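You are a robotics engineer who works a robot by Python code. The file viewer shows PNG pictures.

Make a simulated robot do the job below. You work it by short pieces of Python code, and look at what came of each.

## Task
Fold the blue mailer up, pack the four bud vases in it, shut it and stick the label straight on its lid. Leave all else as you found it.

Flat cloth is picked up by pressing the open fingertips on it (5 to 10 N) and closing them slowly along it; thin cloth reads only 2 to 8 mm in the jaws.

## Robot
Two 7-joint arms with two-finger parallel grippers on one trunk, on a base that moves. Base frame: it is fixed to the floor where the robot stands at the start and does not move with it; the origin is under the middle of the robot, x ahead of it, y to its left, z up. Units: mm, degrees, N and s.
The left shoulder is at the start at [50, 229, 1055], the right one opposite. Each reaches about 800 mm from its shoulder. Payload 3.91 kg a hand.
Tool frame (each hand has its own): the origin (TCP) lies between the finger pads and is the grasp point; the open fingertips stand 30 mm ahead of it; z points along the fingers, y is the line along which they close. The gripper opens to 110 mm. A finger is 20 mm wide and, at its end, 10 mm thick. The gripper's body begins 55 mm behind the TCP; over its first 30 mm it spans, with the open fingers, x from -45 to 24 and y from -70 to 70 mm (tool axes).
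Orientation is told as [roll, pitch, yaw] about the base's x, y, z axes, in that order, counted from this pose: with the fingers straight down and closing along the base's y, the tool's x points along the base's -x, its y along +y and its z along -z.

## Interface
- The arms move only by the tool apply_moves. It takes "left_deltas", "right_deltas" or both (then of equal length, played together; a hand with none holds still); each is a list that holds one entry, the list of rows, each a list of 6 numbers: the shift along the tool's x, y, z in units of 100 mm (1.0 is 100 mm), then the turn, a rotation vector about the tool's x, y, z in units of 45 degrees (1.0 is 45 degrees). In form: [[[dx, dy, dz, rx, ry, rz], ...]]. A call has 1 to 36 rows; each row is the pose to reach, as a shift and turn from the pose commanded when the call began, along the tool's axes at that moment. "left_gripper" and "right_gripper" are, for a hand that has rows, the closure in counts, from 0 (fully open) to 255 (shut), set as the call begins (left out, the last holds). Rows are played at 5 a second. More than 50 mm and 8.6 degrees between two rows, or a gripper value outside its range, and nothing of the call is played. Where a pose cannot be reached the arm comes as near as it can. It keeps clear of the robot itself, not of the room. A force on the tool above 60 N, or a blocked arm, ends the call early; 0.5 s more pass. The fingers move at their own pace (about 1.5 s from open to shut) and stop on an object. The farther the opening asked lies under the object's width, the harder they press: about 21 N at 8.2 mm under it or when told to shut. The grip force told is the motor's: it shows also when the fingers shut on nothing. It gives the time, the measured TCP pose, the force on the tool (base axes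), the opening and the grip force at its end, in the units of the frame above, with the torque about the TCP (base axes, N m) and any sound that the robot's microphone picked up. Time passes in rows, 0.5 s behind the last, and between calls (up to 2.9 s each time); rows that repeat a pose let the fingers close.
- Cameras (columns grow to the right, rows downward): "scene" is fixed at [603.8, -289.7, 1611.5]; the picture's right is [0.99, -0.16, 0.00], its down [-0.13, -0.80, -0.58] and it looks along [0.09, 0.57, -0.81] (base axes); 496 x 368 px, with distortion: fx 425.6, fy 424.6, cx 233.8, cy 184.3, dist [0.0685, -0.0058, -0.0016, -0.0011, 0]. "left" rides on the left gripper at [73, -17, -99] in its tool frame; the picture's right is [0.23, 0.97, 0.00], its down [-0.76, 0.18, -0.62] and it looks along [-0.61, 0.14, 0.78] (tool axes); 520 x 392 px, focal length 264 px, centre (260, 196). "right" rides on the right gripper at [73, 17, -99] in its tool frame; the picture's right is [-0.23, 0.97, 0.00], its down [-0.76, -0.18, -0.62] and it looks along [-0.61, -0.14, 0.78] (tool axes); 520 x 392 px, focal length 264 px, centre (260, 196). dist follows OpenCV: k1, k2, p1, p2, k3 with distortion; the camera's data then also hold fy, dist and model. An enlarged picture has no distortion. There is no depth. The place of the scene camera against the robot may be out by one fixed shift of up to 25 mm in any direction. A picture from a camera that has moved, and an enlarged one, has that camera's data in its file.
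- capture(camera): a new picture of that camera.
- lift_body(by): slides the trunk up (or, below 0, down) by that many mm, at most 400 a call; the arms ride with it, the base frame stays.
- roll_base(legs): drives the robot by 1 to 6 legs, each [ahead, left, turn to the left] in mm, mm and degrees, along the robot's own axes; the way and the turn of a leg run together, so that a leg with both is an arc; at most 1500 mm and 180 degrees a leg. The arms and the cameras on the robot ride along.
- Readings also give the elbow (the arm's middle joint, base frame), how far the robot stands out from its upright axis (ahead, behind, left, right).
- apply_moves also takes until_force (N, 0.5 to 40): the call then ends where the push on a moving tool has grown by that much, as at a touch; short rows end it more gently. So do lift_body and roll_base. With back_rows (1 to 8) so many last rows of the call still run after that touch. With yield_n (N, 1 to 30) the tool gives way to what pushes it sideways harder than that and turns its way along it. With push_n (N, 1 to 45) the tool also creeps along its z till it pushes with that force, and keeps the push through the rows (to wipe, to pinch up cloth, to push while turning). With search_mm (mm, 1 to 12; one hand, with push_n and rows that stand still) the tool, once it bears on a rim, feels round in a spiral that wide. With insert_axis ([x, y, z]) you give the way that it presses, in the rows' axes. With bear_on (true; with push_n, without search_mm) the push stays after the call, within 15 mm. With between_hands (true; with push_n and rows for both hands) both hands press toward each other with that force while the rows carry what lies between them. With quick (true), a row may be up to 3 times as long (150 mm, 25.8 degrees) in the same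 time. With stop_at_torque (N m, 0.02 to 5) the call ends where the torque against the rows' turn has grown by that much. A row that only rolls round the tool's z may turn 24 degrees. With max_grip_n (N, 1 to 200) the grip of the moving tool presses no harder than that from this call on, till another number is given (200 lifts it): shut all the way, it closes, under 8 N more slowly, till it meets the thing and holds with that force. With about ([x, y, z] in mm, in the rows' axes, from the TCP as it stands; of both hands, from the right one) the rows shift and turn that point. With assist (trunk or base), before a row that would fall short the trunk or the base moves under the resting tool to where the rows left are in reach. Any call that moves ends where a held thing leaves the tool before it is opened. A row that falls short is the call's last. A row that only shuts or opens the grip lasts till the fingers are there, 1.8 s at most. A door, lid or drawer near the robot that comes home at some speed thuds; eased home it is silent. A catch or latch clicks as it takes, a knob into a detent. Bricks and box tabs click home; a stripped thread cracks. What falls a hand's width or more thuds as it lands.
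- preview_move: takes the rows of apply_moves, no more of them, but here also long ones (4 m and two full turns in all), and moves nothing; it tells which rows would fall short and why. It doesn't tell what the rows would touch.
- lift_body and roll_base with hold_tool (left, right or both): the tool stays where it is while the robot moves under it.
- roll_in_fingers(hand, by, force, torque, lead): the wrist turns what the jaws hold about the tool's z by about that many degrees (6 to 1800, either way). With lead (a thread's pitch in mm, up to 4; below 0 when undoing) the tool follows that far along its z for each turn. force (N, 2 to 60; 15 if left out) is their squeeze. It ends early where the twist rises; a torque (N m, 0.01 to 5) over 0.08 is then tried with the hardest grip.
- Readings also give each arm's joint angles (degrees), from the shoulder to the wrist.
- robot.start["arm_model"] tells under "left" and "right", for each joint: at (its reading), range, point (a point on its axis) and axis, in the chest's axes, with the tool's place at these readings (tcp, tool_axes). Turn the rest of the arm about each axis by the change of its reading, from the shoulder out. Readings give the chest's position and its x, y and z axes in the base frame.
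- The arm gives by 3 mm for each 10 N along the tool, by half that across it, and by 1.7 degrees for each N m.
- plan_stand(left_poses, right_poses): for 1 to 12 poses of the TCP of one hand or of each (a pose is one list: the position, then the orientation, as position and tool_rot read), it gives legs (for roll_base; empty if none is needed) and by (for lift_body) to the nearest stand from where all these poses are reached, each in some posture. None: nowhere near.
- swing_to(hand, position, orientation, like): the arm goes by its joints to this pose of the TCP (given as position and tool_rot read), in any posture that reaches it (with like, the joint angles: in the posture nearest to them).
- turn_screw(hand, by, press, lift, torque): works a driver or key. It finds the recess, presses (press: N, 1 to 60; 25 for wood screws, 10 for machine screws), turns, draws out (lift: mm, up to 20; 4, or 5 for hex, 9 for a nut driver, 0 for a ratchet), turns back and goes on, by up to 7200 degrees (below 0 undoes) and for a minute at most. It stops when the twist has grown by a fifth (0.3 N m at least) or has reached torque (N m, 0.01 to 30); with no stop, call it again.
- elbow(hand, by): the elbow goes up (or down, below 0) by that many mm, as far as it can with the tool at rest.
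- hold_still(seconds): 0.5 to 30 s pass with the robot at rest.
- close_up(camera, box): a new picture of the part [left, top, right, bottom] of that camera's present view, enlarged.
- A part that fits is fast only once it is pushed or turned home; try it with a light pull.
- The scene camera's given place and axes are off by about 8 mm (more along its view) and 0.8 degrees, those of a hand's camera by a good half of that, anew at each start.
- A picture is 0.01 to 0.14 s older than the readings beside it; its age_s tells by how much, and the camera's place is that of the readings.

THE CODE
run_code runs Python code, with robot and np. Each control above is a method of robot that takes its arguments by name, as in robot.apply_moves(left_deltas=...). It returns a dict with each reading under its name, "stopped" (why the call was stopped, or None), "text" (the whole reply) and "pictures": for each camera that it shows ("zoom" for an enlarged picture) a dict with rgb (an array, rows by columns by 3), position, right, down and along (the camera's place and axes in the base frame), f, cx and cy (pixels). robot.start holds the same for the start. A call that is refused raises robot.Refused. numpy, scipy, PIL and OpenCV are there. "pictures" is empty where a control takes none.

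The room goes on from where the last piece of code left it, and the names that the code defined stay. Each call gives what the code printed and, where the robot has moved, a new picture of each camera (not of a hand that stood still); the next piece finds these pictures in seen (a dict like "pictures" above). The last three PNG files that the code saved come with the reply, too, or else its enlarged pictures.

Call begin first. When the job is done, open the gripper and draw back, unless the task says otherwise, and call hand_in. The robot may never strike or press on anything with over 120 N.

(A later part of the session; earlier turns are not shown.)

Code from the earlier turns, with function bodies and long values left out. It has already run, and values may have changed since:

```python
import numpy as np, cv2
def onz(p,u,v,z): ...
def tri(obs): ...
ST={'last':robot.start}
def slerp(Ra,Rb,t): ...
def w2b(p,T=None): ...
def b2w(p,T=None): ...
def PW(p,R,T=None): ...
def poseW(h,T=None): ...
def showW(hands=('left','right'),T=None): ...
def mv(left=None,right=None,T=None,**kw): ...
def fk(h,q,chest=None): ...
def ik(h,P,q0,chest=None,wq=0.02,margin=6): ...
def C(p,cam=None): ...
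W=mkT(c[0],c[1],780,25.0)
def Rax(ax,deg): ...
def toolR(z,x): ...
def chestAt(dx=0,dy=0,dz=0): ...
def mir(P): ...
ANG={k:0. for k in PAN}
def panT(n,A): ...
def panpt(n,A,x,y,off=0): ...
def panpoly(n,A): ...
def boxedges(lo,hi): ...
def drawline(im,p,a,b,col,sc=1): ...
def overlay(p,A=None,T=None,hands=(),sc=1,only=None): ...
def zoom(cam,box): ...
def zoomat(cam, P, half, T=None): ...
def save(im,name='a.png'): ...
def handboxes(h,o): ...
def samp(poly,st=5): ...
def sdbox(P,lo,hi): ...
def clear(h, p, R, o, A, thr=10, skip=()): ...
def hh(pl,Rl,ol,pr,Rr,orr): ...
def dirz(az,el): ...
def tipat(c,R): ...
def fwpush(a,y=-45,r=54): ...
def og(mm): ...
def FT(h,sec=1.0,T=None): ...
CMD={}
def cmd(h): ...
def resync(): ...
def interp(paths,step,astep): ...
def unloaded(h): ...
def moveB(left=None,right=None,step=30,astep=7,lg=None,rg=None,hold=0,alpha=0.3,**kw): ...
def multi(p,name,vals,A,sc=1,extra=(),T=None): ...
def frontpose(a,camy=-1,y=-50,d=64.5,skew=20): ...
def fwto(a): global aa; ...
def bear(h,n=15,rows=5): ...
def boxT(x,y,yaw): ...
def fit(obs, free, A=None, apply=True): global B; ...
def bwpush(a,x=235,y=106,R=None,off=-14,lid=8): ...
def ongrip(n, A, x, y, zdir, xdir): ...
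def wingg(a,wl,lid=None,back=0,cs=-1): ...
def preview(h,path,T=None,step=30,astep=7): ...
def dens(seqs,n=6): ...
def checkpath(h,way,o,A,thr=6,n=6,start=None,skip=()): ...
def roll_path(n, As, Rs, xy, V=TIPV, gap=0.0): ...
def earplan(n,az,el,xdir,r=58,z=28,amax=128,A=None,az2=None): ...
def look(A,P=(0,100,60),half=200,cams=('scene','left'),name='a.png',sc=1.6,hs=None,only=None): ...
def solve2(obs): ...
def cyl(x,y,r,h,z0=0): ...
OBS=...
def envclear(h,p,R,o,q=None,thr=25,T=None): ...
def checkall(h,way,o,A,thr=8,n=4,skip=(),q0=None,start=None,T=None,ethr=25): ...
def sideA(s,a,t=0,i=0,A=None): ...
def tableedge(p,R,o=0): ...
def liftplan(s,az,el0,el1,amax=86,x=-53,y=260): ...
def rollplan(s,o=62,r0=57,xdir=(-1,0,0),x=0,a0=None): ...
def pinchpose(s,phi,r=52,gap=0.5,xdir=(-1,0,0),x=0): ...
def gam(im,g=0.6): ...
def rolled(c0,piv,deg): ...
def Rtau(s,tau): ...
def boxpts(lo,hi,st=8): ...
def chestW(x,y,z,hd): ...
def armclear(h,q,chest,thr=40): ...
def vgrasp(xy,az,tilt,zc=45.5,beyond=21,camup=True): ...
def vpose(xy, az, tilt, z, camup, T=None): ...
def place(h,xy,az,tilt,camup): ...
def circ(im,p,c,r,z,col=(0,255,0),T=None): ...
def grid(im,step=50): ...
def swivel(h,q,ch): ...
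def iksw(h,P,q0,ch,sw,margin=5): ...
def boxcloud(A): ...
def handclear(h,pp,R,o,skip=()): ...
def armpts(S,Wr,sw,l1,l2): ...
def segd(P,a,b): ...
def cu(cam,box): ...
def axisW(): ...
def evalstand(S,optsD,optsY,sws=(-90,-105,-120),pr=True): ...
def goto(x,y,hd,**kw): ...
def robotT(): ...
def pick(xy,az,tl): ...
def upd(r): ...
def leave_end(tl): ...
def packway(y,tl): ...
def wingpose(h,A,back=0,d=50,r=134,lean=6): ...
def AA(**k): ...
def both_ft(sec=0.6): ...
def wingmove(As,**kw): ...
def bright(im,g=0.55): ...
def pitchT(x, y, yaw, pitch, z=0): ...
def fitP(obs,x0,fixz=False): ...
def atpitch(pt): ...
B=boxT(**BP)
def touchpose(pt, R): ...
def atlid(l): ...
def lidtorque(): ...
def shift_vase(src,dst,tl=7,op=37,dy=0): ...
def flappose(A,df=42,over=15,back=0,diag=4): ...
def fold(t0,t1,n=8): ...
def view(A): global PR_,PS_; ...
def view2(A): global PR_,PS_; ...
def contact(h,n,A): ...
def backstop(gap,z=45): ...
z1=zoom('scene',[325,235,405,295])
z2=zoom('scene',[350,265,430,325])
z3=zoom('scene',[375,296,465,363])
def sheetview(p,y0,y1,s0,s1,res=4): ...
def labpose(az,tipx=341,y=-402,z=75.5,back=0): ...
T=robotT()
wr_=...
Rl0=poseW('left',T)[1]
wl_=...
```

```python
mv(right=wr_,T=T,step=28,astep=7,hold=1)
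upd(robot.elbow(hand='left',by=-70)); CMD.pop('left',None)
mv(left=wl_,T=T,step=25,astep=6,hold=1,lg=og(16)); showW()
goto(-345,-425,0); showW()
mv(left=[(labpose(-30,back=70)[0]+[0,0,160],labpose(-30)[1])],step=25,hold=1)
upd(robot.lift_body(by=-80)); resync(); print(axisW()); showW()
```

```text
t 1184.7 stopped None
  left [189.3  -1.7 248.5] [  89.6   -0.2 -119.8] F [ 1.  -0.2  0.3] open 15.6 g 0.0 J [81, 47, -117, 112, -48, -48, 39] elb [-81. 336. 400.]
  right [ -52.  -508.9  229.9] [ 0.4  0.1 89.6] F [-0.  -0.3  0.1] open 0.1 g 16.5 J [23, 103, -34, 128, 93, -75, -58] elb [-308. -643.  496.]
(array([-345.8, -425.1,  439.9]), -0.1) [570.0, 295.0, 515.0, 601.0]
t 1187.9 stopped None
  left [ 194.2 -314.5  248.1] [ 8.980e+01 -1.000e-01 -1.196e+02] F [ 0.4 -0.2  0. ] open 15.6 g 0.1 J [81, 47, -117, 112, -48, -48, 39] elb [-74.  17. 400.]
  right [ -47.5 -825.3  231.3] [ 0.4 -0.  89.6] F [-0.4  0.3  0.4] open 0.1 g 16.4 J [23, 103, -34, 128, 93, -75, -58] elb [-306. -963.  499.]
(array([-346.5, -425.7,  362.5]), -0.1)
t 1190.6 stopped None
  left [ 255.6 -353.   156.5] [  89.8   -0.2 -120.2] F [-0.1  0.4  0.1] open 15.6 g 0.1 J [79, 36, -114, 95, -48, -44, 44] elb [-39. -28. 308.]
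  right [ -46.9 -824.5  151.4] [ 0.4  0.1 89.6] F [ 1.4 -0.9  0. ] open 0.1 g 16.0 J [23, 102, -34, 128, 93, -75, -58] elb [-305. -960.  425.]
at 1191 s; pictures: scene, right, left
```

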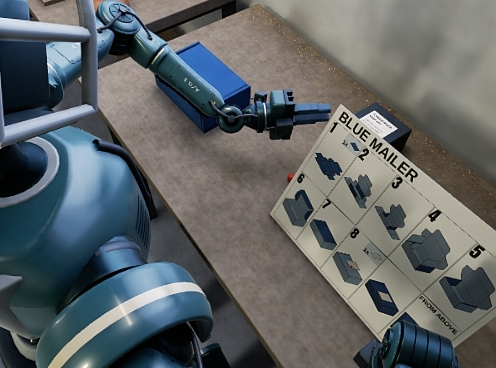

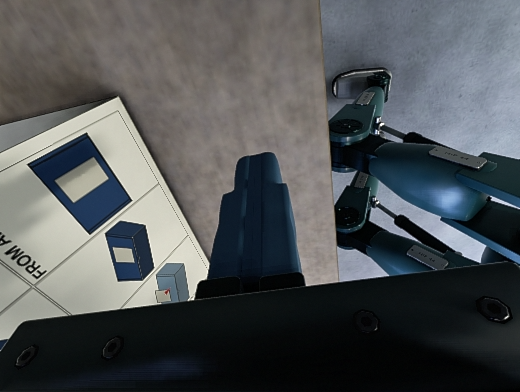

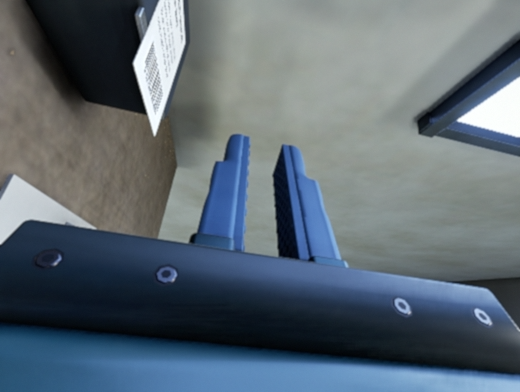

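```python
def getpic(cam):
    p=robot.capture(camera=cam)['pictures'][cam]; p['cam']=cam; return C(p)
LA=[zoomat('left',[335,-405,75],55)]
tg=labpose(-30,tipx=343,z=92.5,back=34)
checkall('left',[(tg[0]+[0,0,50],tg[1]),tg],16,None,T=W,ethr=30)
mv(left=[(tg[0]+[0,0,50],tg[1]),tg],step=15,hold=3); showW(('left',))
LA.append(zoomat('left',[335,-405,75],45))
def labover(p,z=75.5,sc=1.7):
    im=cv2.resize(np.ascontiguousarray(p['rgb']),None,fx=sc,fy=sc,interpolation=cv2.INTER_CUBIC)
    Q=[w2b([x,y,z]) for x,y in ((327.5,-373),(327.5,-449),(440,-449),(440,-373))]
    for i in range(4): drawline(im,p,Q[i-1],Q[i],(255,255,0),sc)
    return im
save(np.hstack([labover(p) for p in LA]),'a.png'); print(b2w(LA[1]['position']).round(1))
```

```text
left worst {'tip-:label': 9.2, 'fin-:label': 27.1, 'tip+:label': 25.3} ik err 0.0 qmin [  72.   26. -114.   76.  -58.  -43.   46.] qmax [  79.   34. -113.   92.  -48.  -41.   56.]
t 1192.6 stopped None
  left [ 284.4 -370.1   91. ] [ 8.980e+01 -1.000e-01 -1.198e+02] F [ 0.6  0.4 -0.9] open 15.6 g 0.0 J [71, 26, -113, 78, -57, -43, 54] elb [-28. -75. 263.]
[ 235.3 -264.1   72. ]
at 1193 s; pictures: scene, left, a.png
```

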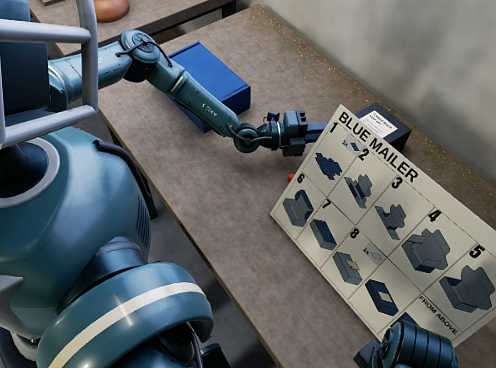

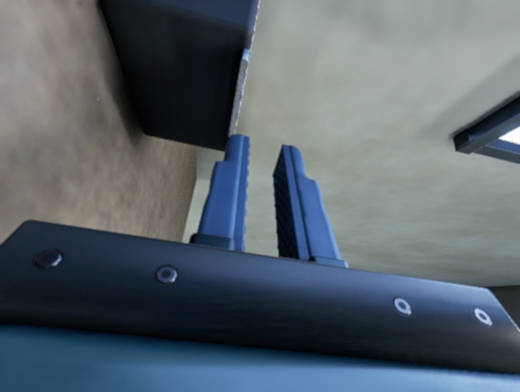

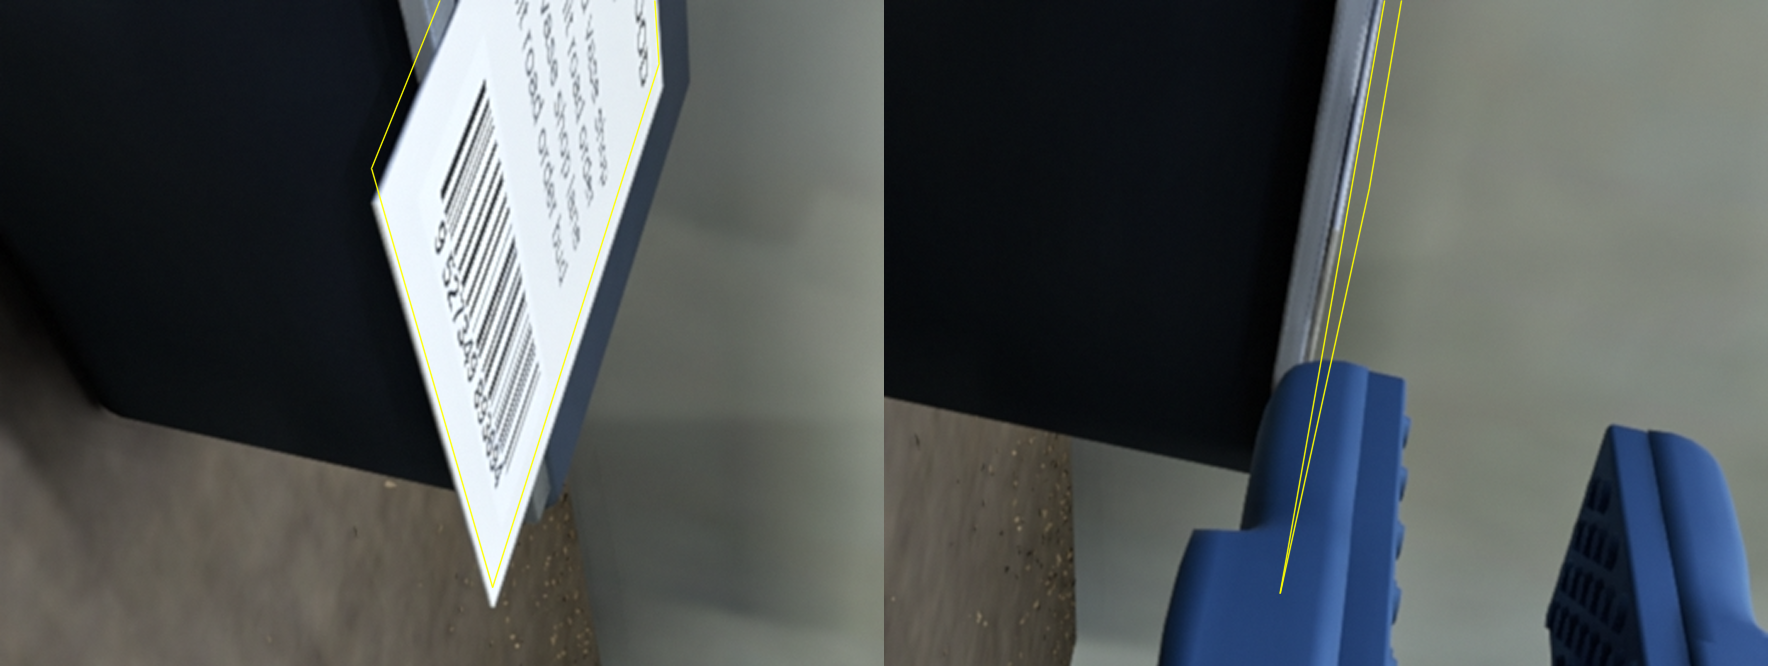

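```python
s_=1.7
X,e=tri([(LA[0],374/s_,204/s_),(LA[1],(1336-884)/s_,234/s_)]); print(b2w(X).round(1),e)
for z in (73,74,75): print(z,[b2w(onz(LA[0],u/s_,v/s_,780+z)).round(1) for u,v in ((374,204),(493,606),(663,88))])
z3_=zoomat('left',[329,-378,73.5],14); im=cv2.resize(np.ascontiguousarray(z3_['rgb']),None,fx=1.7,fy=1.7,interpolation=cv2.INTER_CUBIC)
for z,c in ((71,(255,0,0)),(73,(0,255,0)),(75,(255,255,0))): drawline(im,z3_,w2b([327.5,-376,z]),w2b([327.5,-449,z]),c,1.7)
PS_=zoomat('scene',[380,-410,74],70)
save(np.hstack([im[:620],labover(PS_,73.5)[:620]]),'a.png')
```

```text
[ 328.6 -379.9   73.7] [0.6, 0.6]
73 [array([ 330.7, -381.3,   73. ]), array([ 330.8, -460.1,   73. ]), array([ 451.2, -463.7,   73. ])]
74 [array([ 328.8, -379.2,   74. ]), array([ 328.9, -456.9,   74. ]), array([ 447.5, -460.4,   74. ])]
75 [array([ 326.9, -377.2,   75. ]), array([ 327. , -453.6,   75. ]), array([ 443.7, -457.1,   75. ])]
at 1193 s; pictures: a.png
```

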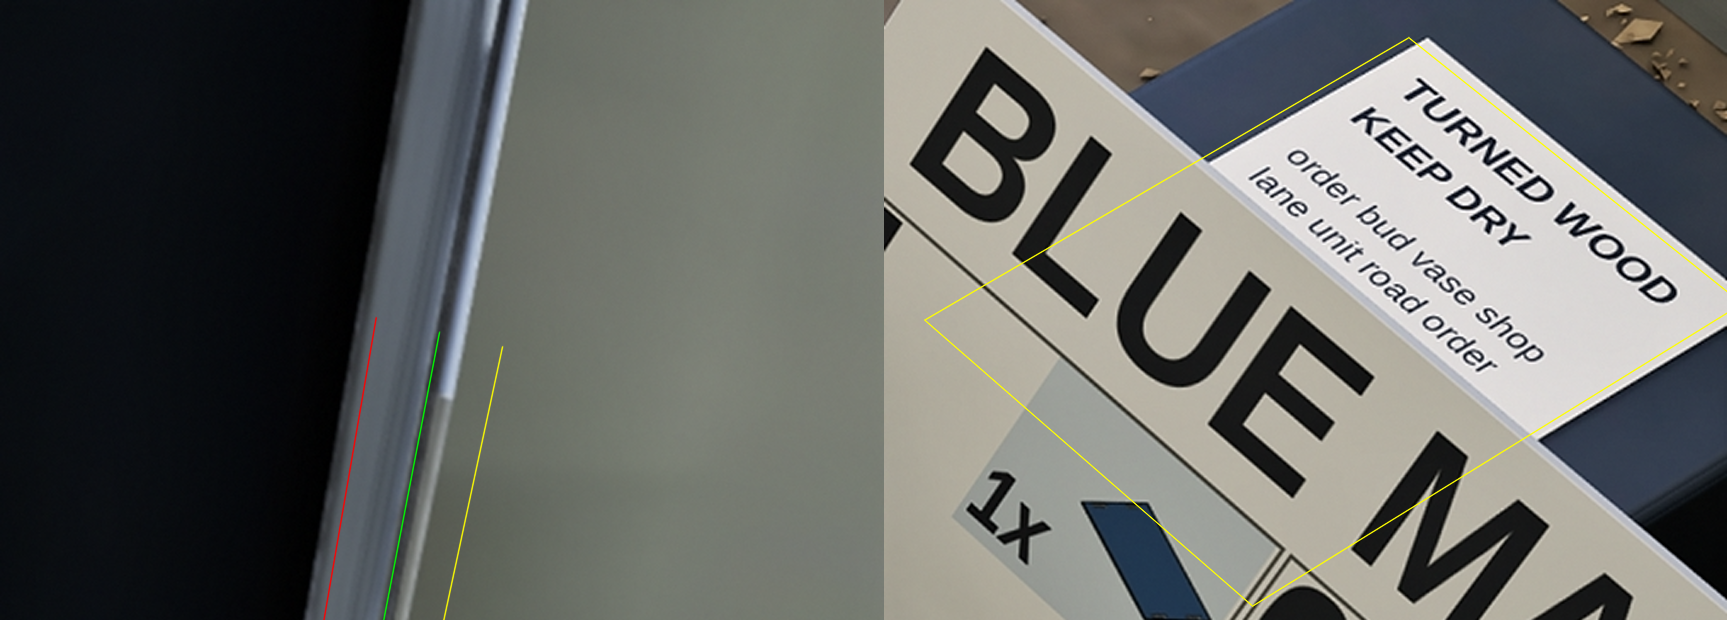

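```python
ZL=74.2
r=mv(left=[labpose(-30,tipx=343,z=ZL,back=34)],step=2.5,hold=2,until_force=3); showW(('left',))
if not r['stopped']:
    r=mv(left=[labpose(-30,tipx=343.5,z=ZL,back=0)],step=3,hold=3,until_force=3); showW(('left',))
print(labpose(-30,tipx=343.5,z=ZL)[0].round(1))
p=zoomat('left',[338,-400,74],30); save(labover(p,ZL),'a.png')
```

```text
t 1194.8 stopped None
  left [ 287.8 -369.7   74.7] [ 8.980e+01 -1.000e-01 -1.198e+02] F [ 0.3  0.2 -0.3] open 15.6 g 0.0 J [69, 25, -113, 74, -60, -43, 57] elb [-25. -83. 247.]
t 1198.0 stopped None
  left [ 317.9 -387.    74.8] [  90.1    0.2 -119.7] F [ 0.4  0.7 -0.9] open 15.6 g 0.1 J [69, 19, -113, 63, -62, -40, 62] elb [ -19. -116.  244.]
[ 317.5 -387.    74.2]
at 1198 s; pictures: scene, left, a.png
```

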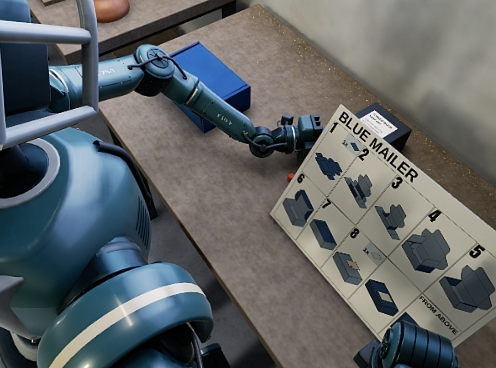

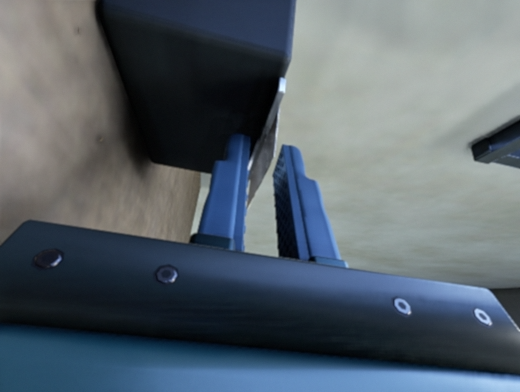

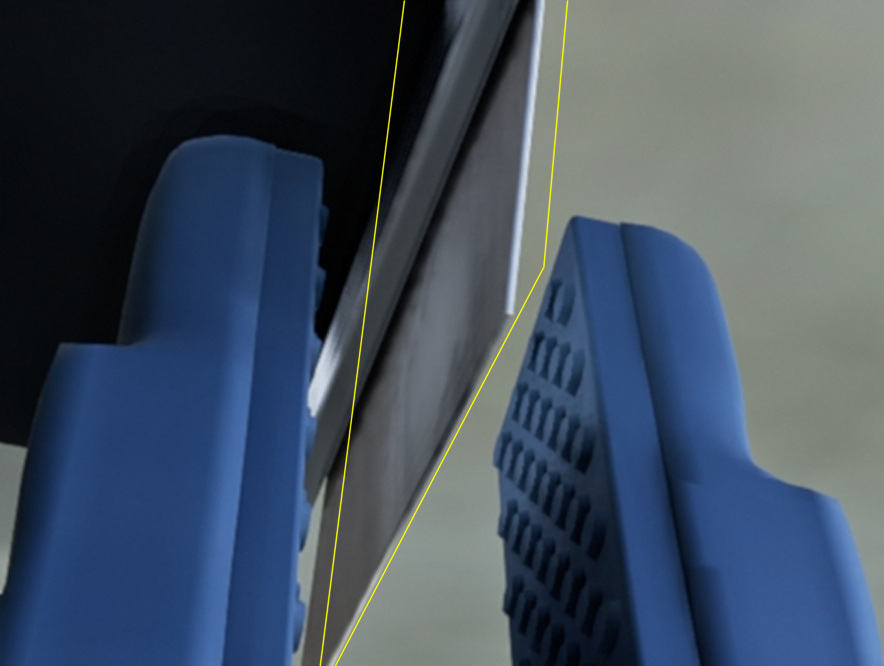

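```python
g0=labpose(-30,tipx=343.5,z=ZL-0.2)
mv(left=[g0],lg=255,hold=7,max_grip_n=15); showW(('left',)); print(FT('left',1,T=W))
pp,R=poseW('left')
for d in ((-0.5,0,2),(-1.5,0,4),(-3,0,7)):
    r=mv(left=[(pp+d,R)],step=0.8,hold=2,until_force=6); print(d,FT('left',0.6,T=W),r['left_opening'],poseW('left')[0].round(1))
    if r['stopped']: break
p=zoomat('left',[350,-400,76],45); PS_=zoomat('scene',[380,-410,74],90)
save(np.hstack([labover(p,ZL)[:620],labover(PS_,ZL)[:620]]),'a.png')
```

```text
t 1199.7 stopped None
  left [ 316.6 -386.7   74.9] [  90.3    0.2 -120.1] F [0.3 0.1 2.7] open 0.1 g 18.8 J [69, 19, -113, 63, -63, -40, 63] elb [ -19. -117.  246.]
(array([1.03, 0.63, 2.64]), array([-0.001,  0.045, -0.01 ]))
(-0.5, 0, 2) (array([-0.01,  0.03,  0.12]), array([-0.018, -0.014,  0.01 ])) 0.1 [ 315.7 -386.2   75.9]
(-1.5, 0, 4) (array([-0.21,  0.16, -0.18]), array([-0.027,  0.013, -0.01 ])) 0.1 [ 314.6 -387.4   78.9]
(-3, 0, 7) (array([0.1 , 0.34, 0.16]), array([-0.023,  0.022, -0.01 ])) 0.1 [ 314.6 -386.7   81.2]
at 1207 s; pictures: scene, left, a.png
```

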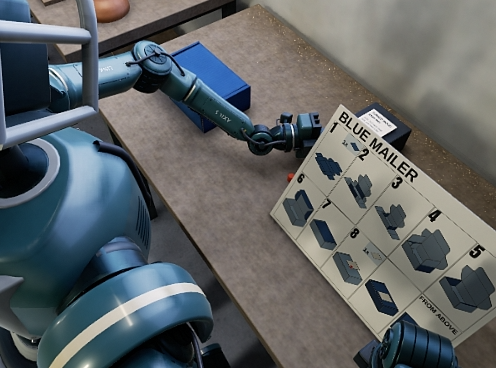

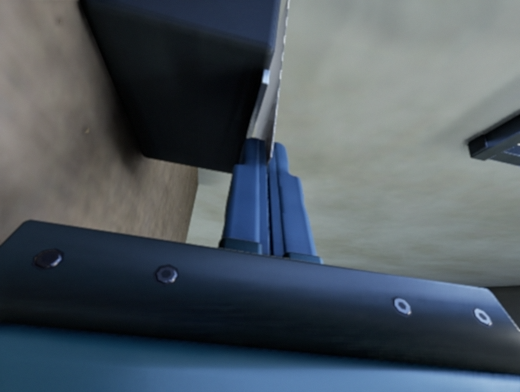

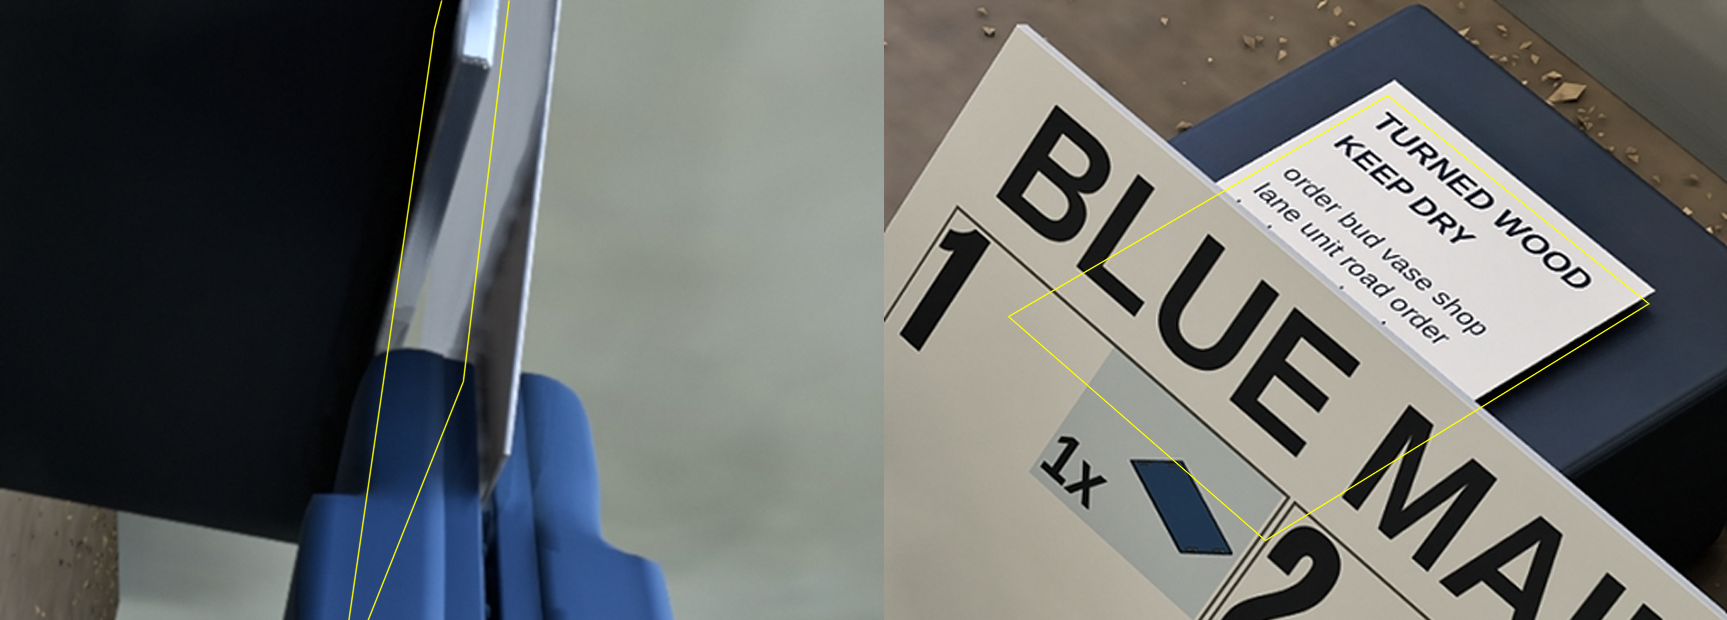

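```python
pp,R=poseW('left')
mv(left=[(pp+[-4,0,25],R)],step=6); mv(left=[(pp+[-25,20,90],R),(pp+[-130,40,130],R)],step=18,hold=1); showW(('left',))
upd(robot.lift_body(by=20)); resync()
goto(-350,-130,0); showW()
PS_=zoomat('scene',[200,-50,120],170); save(cv2.resize(np.ascontiguousarray(PS_['rgb']),None,fx=1.8,fy=1.8,interpolation=cv2.INTER_CUBIC),'a.png')
```

```text
t 1211.0 stopped None
  left [ 185.1 -346.1  212.1] [  90.2    0.2 -120.1] F [-0.5  0.2  0.4] open 0.1 g 18.4 J [86, 45, -116, 117, -38, -51, 31] elb [-64.   7. 338.]
(array([-349.5, -129.8,  377.6]), -0.2) [560.0, 295.0, 504.0, 601.0]
t 1215.3 stopped None
  left [179.4 -50.6 232.2] [  90.2    0.2 -120.1] F [-0.2 -0.2  0.8] open 0.1 g 18.9 J [87, 45, -117, 117, -37, -51, 32] elb [-66. 304. 360.]
  right [ -51.9 -528.2  171.6] [ 0.4 -0.  89.6] F [ 0.3 -0.4  0. ] open 0.1 g 17.0 J [23, 103, -33, 128, 94, -75, -58] elb [-308. -661.  437.]
at 1215 s; pictures: scene, right, left, a.png
```

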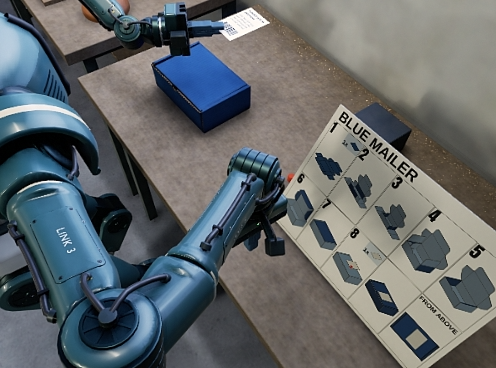

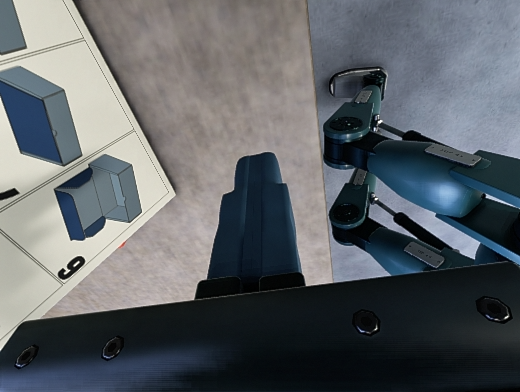

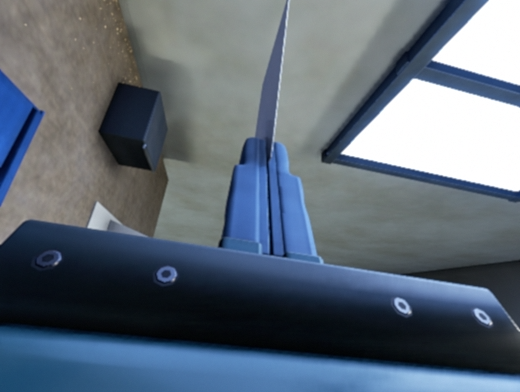

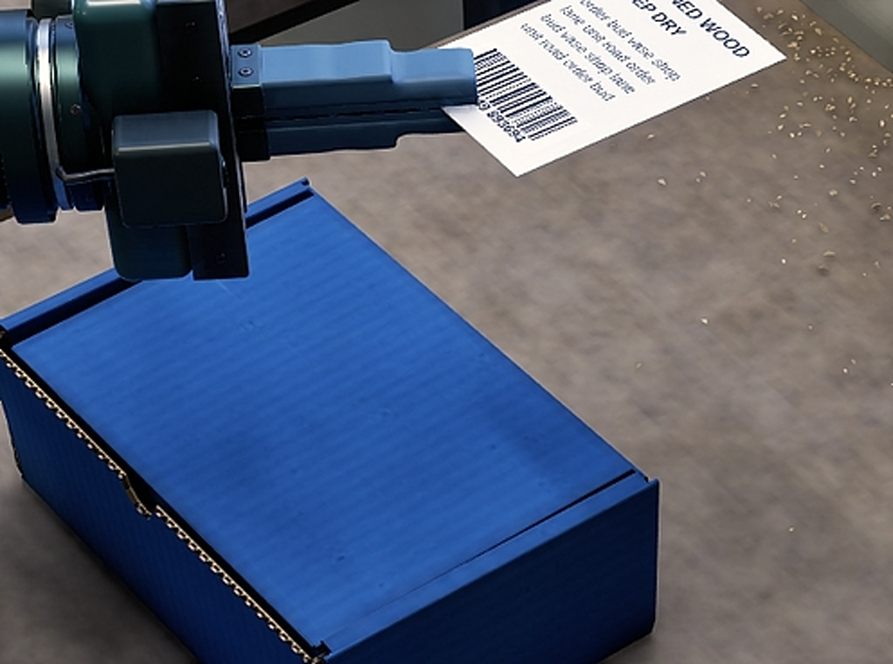

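```python
s_=1.8
obs=[(PS_,(304/s_,179/s_),'sl',(78.5,196.7)),(PS_,(657/s_,481/s_),'sr',(78.5,-196.7)),(PS_,(654/s_,633/s_),'sr',(78.5,-117.8)),(PS_,(12/s_,345/s_),'lid',(304.2,107)),
     (PS_,(314/s_,194/s_),'lid',(154.7,107)),(PS_,(636/s_,470/s_),'lid',(154.7,-107))]
fit(obs,['x','y','yaw'])
def M4(p,R): M=np.eye(4); M[:3,:3]=R; M[:3,3]=p; return M
# label frame: origin at its centre, x along its length
LABREL=np.linalg.inv(M4(np.array([316.6,-386.7,74.6]),toolR(dirz(-30.1,0),np.cross([0,0,1.],dirz(-30.1,0)))))@M4(np.array([384.3,-414,74.6]),np.eye(3))
LC=np.array([[-56.3,38,0],[-56.3,-38,0],[56.3,-38,0],[56.3,38,0]])
ZLID=79.3
def labhand(tilt,gap=0,cx=1.0,cy=-19.6,yaw=0):
    R=Rax('z',yaw)@Rax('y',tilt); far=np.array([cx+56.3,cy,ZLID+gap]); c=far-R@np.array([56.3,0,0])
    M=M4(c,R)@np.linalg.inv(LABREL); return M[:3,3],M[:3,:3]
for tl in (8.5,10):
    p_,R_=labhand(tl); print(tl,p_.round(1),clear('left',p_,R_,0,ANG,20),clear('left',p_,R_,6,ANG,4))
q=ST['last']['left_joint angles']
for g in (100,40,0):
    q,e=ik('left',PW(*labhand(10,g),B),q); print(g,q.round(0),round(e,1),b2w(fk('left',q)[2][3]).round(0),b2w(fk('left',q)[2][5]).round(0))
p_,R_=labhand(10); q,e=ik('left',PW(p_-40*R_[:,2],R_,B),q); print(q.round(0),round(e,1))
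Rp_=toolR([0,0,-1],[0,-1,0])
for Rt in (toolR([0,0,-1],[-1,0,0]),Rp_,toolR([0,0,-1],[1,0,0])):
    q,e=iksw('right',PW(np.array([46,-19.6,112.]),Rt,B),[60,30,-60,80,70,-90,0],chestAt(),115); print(q.round(0),round(e,1))
```

```text
{'x': 158.8, 'y': -12.3, 'yaw': 2.4} res mm [1.5 0.7 1.8 1.7 1.4 1.4]
8.5 [-65.3   7.7  97.6] {'tip-:fw': 17.1, 'fin+:fw': 19.2, 'fin-:fw': 4.2, 'tip+:lid': 15.7, 'tip-:lid': 6.1, 'fin+:lid': 18.6, 'fin-:lid': 4.0, 'tip-:tuck': 15.1, 'fin-:tuck': 7.3} {'fin-:fw': 1.2, 'tip-:lid': 3.3, 'fin-:lid': 1.0}
10 [-64.8   7.7 100.8] {'tip-:fw': 18.9, 'fin-:fw': 7.7, 'tip+:lid': 18.1, 'tip-:lid': 8.4, 'fin-:lid': 6.8, 'tip-:tuck': 17.7, 'fin-:tuck': 10.7} {'fin-:lid': 3.9}
100 [  87.   57. -123.  135.  -34.  -55.   27.] 0.0 [-117.  350.  356.] [-72.  81. 229.]
40 [  78.   53. -125.  127.  -45.  -58.   34.] 0.0 [-106.  337.  324.] [-72.  81. 169.]
0 [  72.   50. -126.  121.  -51.  -59.   38.] 0.0 [-100.  326.  302.] [-72.  81. 129.]
[  71.   56. -128.  127.  -55.  -61.   37.] 0.0
[ 77. -18. -75.  31.  67. -88.  45.] 7.8
[ 77. -18. -75.  31.  67. -88. -45.] 7.8
[  77.  -18.  -75.   31.   67.  -88. -135.] 7.7
at 1215 s; pictures: none, as the robot has not moved
```

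```python
r=upd(robot.roll_base(legs=[[0,90,0]],hold_tool='left')); resync(); print(axisW())
wl_=[labhand(5,90),labhand(9,40),labhand(9,12)]
checkall('left',wl_,0,ANG,thr=12)
mv(left=wl_,T=B,step=20,astep=5,hold=2)
Rt=toolR([0,0,-1],[-1,0,0]); Rr0=poseW('right',B)[1]
wr_=[((-110,-300,200),slerp(Rr0,Rt,0.4)),((20,-150,200),Rt),((58,-19.6,175),Rt)]
checkall('right',wr_,40,ANG,thr=20)
mv(right=wr_,T=B,step=28,astep=7,hold=2,rg=og(100),max_grip_n=200); showW(T=B)
def labq(p,Ml,sc=1.8,col=(255,0,255)):
    im=overlay(dict(p,rgb=bright(p['rgb'],0.9)),ANG,sc=sc,only=['lid'])
    Q=[w2b(Ml[:3,:3]@c+Ml[:3,3],B) for c in LC]
    for i in range(4): drawline(im,p,Q[i-1],Q[i],col,sc)
    return im
Ml=M4(*poseW('left',B))@LABREL
PR_=zoomat('right',[0,-15,85],140,T=B); PS_=zoomat('scene',[0,-15,85],130,T=B)
save(np.hstack([labq(PS_,Ml)[:660],labq(PR_,Ml)[:660]]),'a.png')
```

```text
(array([-349.6,  -38.7,  379.1]), -0.2)
left worst {'tip-:box': 19.8, 'fin-:box': 18.5} ik err 0.0 qmin [  70.   31. -121.  116.  -39.  -72.   23.] qmax [  83.   36. -114.  127.  -29.  -63.   30.]
right worst {} ik err 0.0 qmin [  30.   -4.  -61.   50.   59. -113.  -43.] qmax [ 75.  86. -31. 126.  87. -92.  46.]
t 1225.0 stopped None
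  left [-64.4   8.  110.8] [  82.1   -4.7 -119.7] F [-0.5 -0.4  0.1] open 0.1 g 19.2 J [71, 34, -121, 119, -38, -69, 29] elb [-192.  369.  277.]
  right [ 57.2 -18.5 174.6] [-0.1 -0.1  0. ] F [ 0.2 -0.7 -0.2] open 100.1 g 0.1 J [82, -1, -74, 50, 73, -97, 47] elb [-159. -225.  334.]
at 1225 s; pictures: scene, right, left, a.png
```

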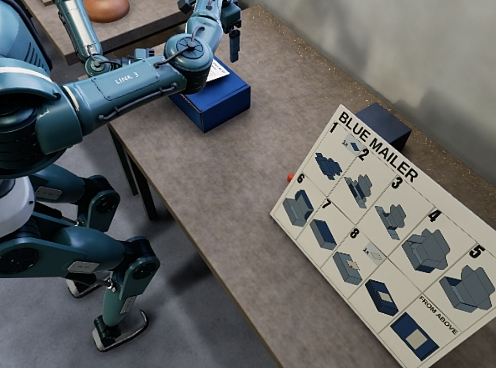

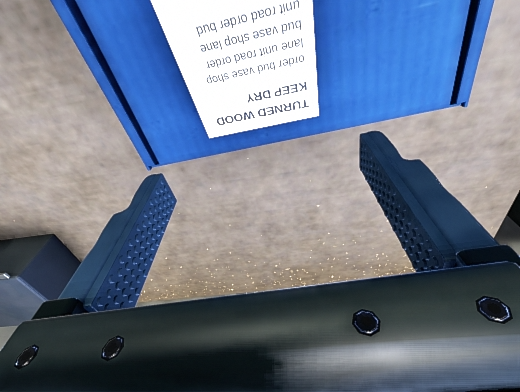

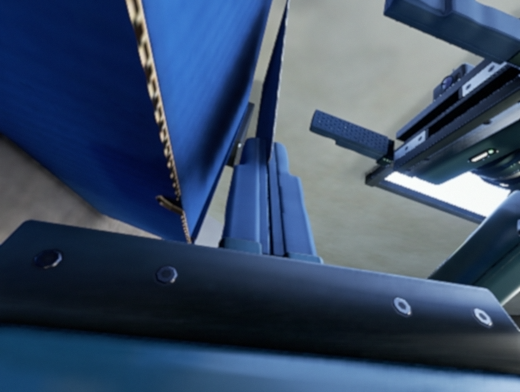

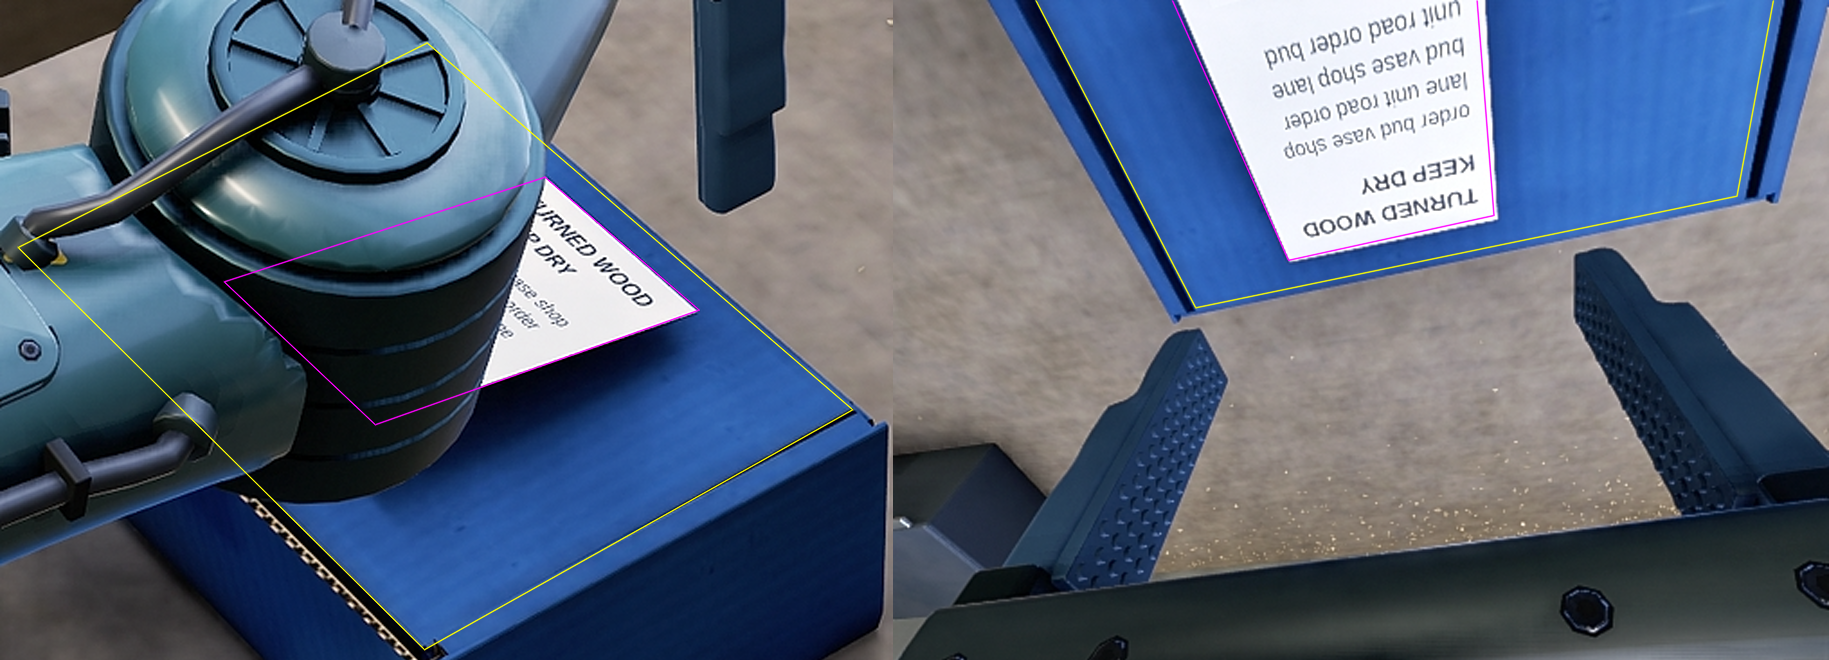

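```python
def edgeline(p,Mplane,a,b,nrm,span=5,n=40,chan=None):
    # find the strongest edge across the segment a-b (plane coordinates); return fitted offsets
    g=np.asarray(p['rgb'],float); g=g.sum(2) if chan is None else g[...,chan]
    from scipy.ndimage import map_coordinates,gaussian_filter1d
    a=np.array(a,float); b=np.array(b,float); nrm=np.array(nrm,float); ts=np.linspace(0,1,n); os_=np.arange(-span,span,0.05); out=[]
    for t in ts:
        Q=a+(b-a)*t+os_[:,None]*nrm; P=np.c_[Q,np.zeros(len(Q))]@Mplane[:3,:3].T+Mplane[:3,3]; P=P@B[:3,:3].T+B[:3,3]
        d=P-np.array(p['position']); z=d@np.array(p['along']); u=(d@np.array(p['right']))/z*p['f']+p['cx']; v=(d@np.array(p['down']))/z*p['f']+p['cy']
        if u.min()<1 or v.min()<1 or u.max()>g.shape[1]-2 or v.max()>g.shape[0]-2: continue
        pr=gaussian_filter1d(map_coordinates(g,[v,u],order=1),5,order=1); out.append((t*np.linalg.norm(b-a),os_[np.argmax(np.abs(pr))]))
    out=np.array(out)
    if len(out)<6: return None
    k=np.polyfit(out[:,0],out[:,1],1); m=np.abs(out[:,1]-np.polyval(k,out[:,0]))<0.6
    if m.sum()>5: k=np.polyfit(out[m,0],out[m,1],1)
    dirv=(b-a)/np.linalg.norm(b-a); sg=dirv[0]*nrm[1]-dirv[1]*nrm[0]
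    return dict(yaw=round(float(np.degrees(k[0])*sg),2),off=round(float(np.polyval(k,out[:,0].mean())),1),n=int(m.sum()))
Mlid=M4(np.array([0,0,79.3]),np.eye(3)); Mwall=M4(np.array([0,0,81.]),np.eye(3))
print('label L',edgeline(PR_,Ml,(-50,38),(52,38),(0,1)),'R',edgeline(PR_,Ml,(-50,-38),(52,-38),(0,1)),'far',edgeline(PR_,Ml,(56.3,-34),(56.3,34),(1,0)))
print('lid back',edgeline(PR_,Mlid,(77,-100),(77,100),(1,0)),'wall L',edgeline(PR_,Mwall,(-70,119),(70,119),(0,1),3.5),'wall R',edgeline(PR_,Mwall,(-70,-119),(70,-119),(0,1),3.5))
print('scene: label R',edgeline(PS_,Ml,(-20,-38),(52,-38),(0,1)),'far',edgeline(PS_,Ml,(56.3,-34),(56.3,30),(1,0)),'lid back',edgeline(PS_,Mlid,(77,-100),(77,20),(1,0)))
print('label yaw in box frame',np.degrees(np.arctan2(Ml[1,0],Ml[0,0])).round(2),Ml[:3,3].round(1))
```

```text
label L {'yaw': -0.9, 'off': 1.5, 'n': 22} R {'yaw': -0.9, 'off': 0.7, 'n': 29} far {'yaw': -0.84, 'off': 1.2, 'n': 40}
lid back {'yaw': -0.11, 'off': 1.3, 'n': 40} wall L {'yaw': 0.13, 'off': 1.6, 'n': 12} wall R {'yaw': -0.21, 'off': 0.5, 'n': 30}
scene: label R {'yaw': -0.63, 'off': 0.2, 'n': 40} far {'yaw': -0.66, 'off': -0.4, 'n': 40} lid back {'yaw': -0.02, 'off': 0.1, 'n': 40}
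label yaw in box frame 0.1 [  2.5 -19.1 100.1]
at 1225 s; pictures: none, as the robot has not moved
```

```python
ZLID=79.9
mv(left=[labhand(9,5,yaw=0.6)],T=B,step=3,hold=3)
Ml=M4(*poseW('left',B))@LABREL; PR_=zoomat('right',[20,-15,85],120,T=B)
print('label yaw',np.degrees(np.arctan2(Ml[1,0],Ml[0,0])).round(2),'far z',(Ml@[56.3,38,0,1])[2].round(1),(Ml@[56.3,-38,0,1])[2].round(1))
print('label L',edgeline(PR_,Ml,(-50,38),(52,38),(0,1)),'R',edgeline(PR_,Ml,(-50,-38),(52,-38),(0,1)),'far',edgeline(PR_,Ml,(56.3,-34),(56.3,34),(1,0)))
for g in (2.5,1.2,0.2):
    r=mv(left=[labhand(9,g,yaw=0.6)],T=B,step=0.7,hold=2); Ml=M4(*poseW('left',B))@LABREL
    f=FT('left',0.8); print(g,f,'far z',(Ml@[56.3,38,0,1])[2].round(1),(Ml@[56.3,-38,0,1])[2].round(1),'yaw',np.degrees(np.arctan2(Ml[1,0],Ml[0,0])).round(2))
    if f[0][2]>0.9: break
PL_=zoomat('left',[30,0,85],50,T=B); PR_=zoomat('right',[30,-19,85],75,T=B)
save(np.hstack([cv2.resize(bright(PL_['rgb'],0.8),None,fx=1.8,fy=1.8,interpolation=cv2.INTER_CUBIC)[:660],labq(PR_,Ml)[:660]]),'a.png')
```

```text
label yaw 0.47 far z 84.9 84.5
label L {'yaw': -0.57, 'off': 1.5, 'n': 22} R {'yaw': -0.65, 'off': 0.5, 'n': 29} far {'yaw': -0.52, 'off': 3.1, 'n': 40}
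2.5 (array([-0.02,  0.14, -0.09]), array([0.036, 0.004, 0.03 ])) far z 80.5 80.6 yaw 0.51
1.2 (array([0.16, 0.11, 0.16]), array([ 0.005,  0.009, -0.02 ])) far z 80.7 80.8 yaw 0.51
0.2 (array([-0.18,  0.15,  0.  ]), array([-0.032, -0.017,  0.03 ])) far z 81.5 81.6 yaw 0.51
at 1232 s; pictures: scene, left, a.png
```

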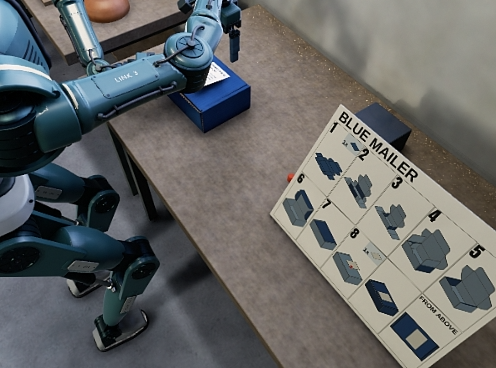

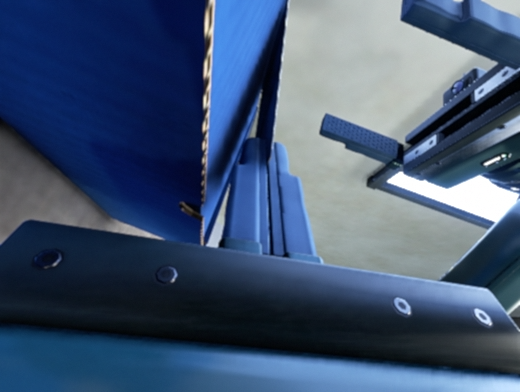

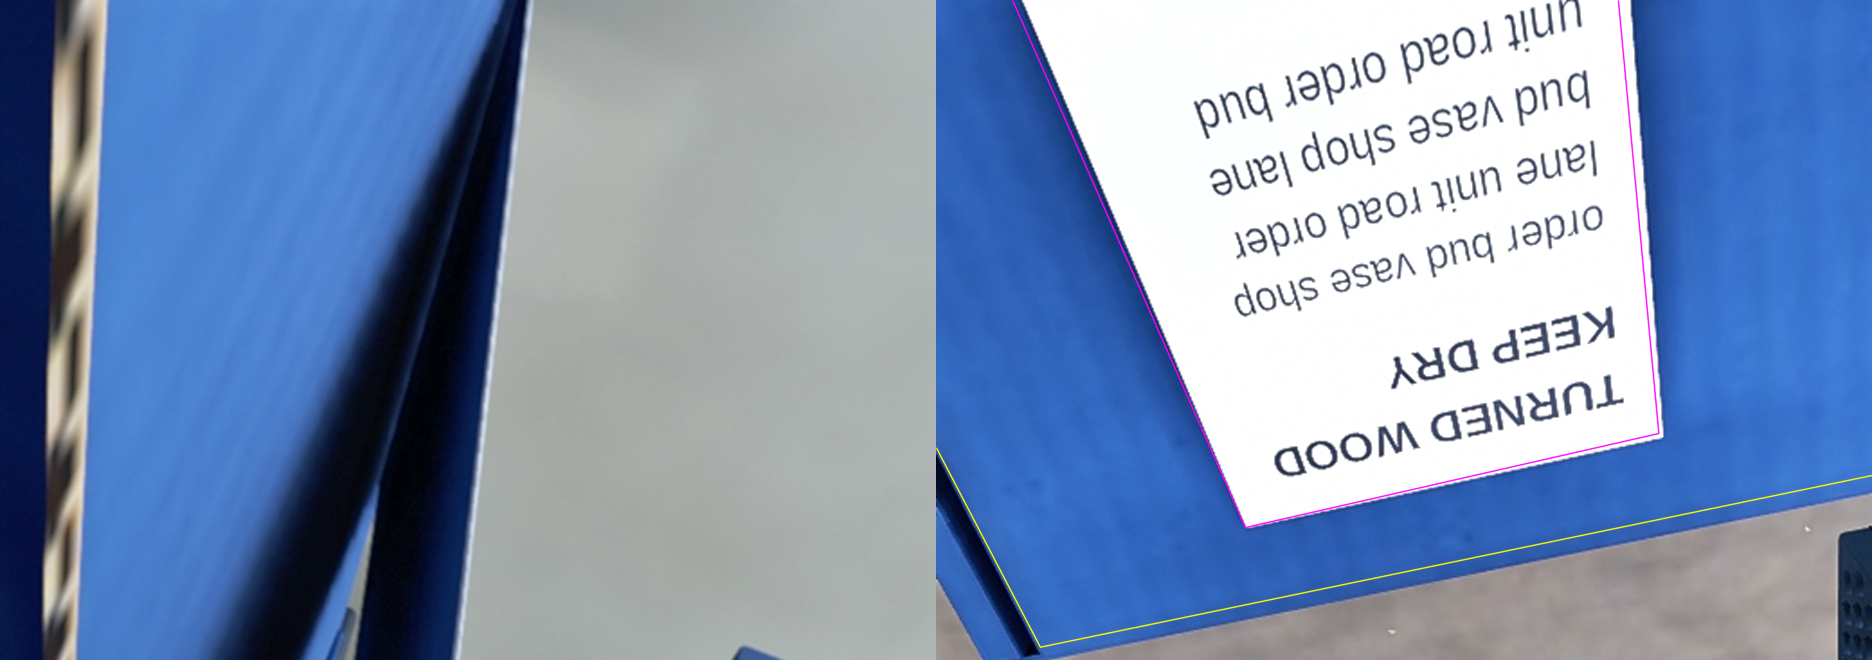

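```python
r=mv(left=[labhand(9,-1.0,yaw=0.6)],T=B,step=0.7,hold=2); Ml=M4(*poseW('left',B))@LABREL
print(FT('left',0.8),'far z',(Ml@[56.3,38,0,1])[2].round(1),(Ml@[56.3,-38,0,1])[2].round(1))
mv(right=[((55,-19.6,122),Rt)],T=B,step=14,hold=3,rg=og(40))
r=mv(right=[((55,-19.6,107),Rt)],T=B,step=1.0,until_force=2.5); showW(T=B); print(both_ft())
Ml=M4(*poseW('left',B))@LABREL
PL_=zoomat('left',[20,-10,88],60,T=B); PR_=zoomat('right',[40,-19,85],75,T=B)
save(np.hstack([cv2.resize(bright(PL_['rgb'],0.8),None,fx=1.8,fy=1.8,interpolation=cv2.INTER_CUBIC)[:660],labq(PR_,Ml)[:660]]),'a.png')
```

```text
(array([-0.08,  0.23,  1.05]), array([ 0.002, -0.148,  0.03 ])) far z 80.4 80.7
  !! stopped in row 12 (right hand): the force on the tool changed by as much as was asked; the commanded pose now lies on the row's line, as far along as the tool got
t 1238.2 stopped stopped in row 12 (right hand): the force on the tool changed by as much as was asked; the commanded pose now lies on the row's line, as far along as the tool got
  left [-63.8   6.8  99.4] [  82.5   -4.6 -119.4] F [-0.3 -0.1 -0.3] open 0.1 g 19.1 J [68, 32, -121, 116, -41, -70, 30] elb [-193.  361.  268.]
  right [ 55.9 -20.3 112.8] [-0.1 -0.   0.1] F [ 0.4 -0.2  0.5] open 40.7 g 0.0 J [75, -1, -76, 49, 70, -91, 46] elb [-166. -221.  305.]
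{'left': (array([ 0. , -0.1,  1.4]), array([-0.02, -0.16, -0.01])), 'right': (array([ 0.1, -0. ,  0.2]), array([-0.01,  0.  ,  0.04]))}
at 1239 s; pictures: scene, right, a.png
```

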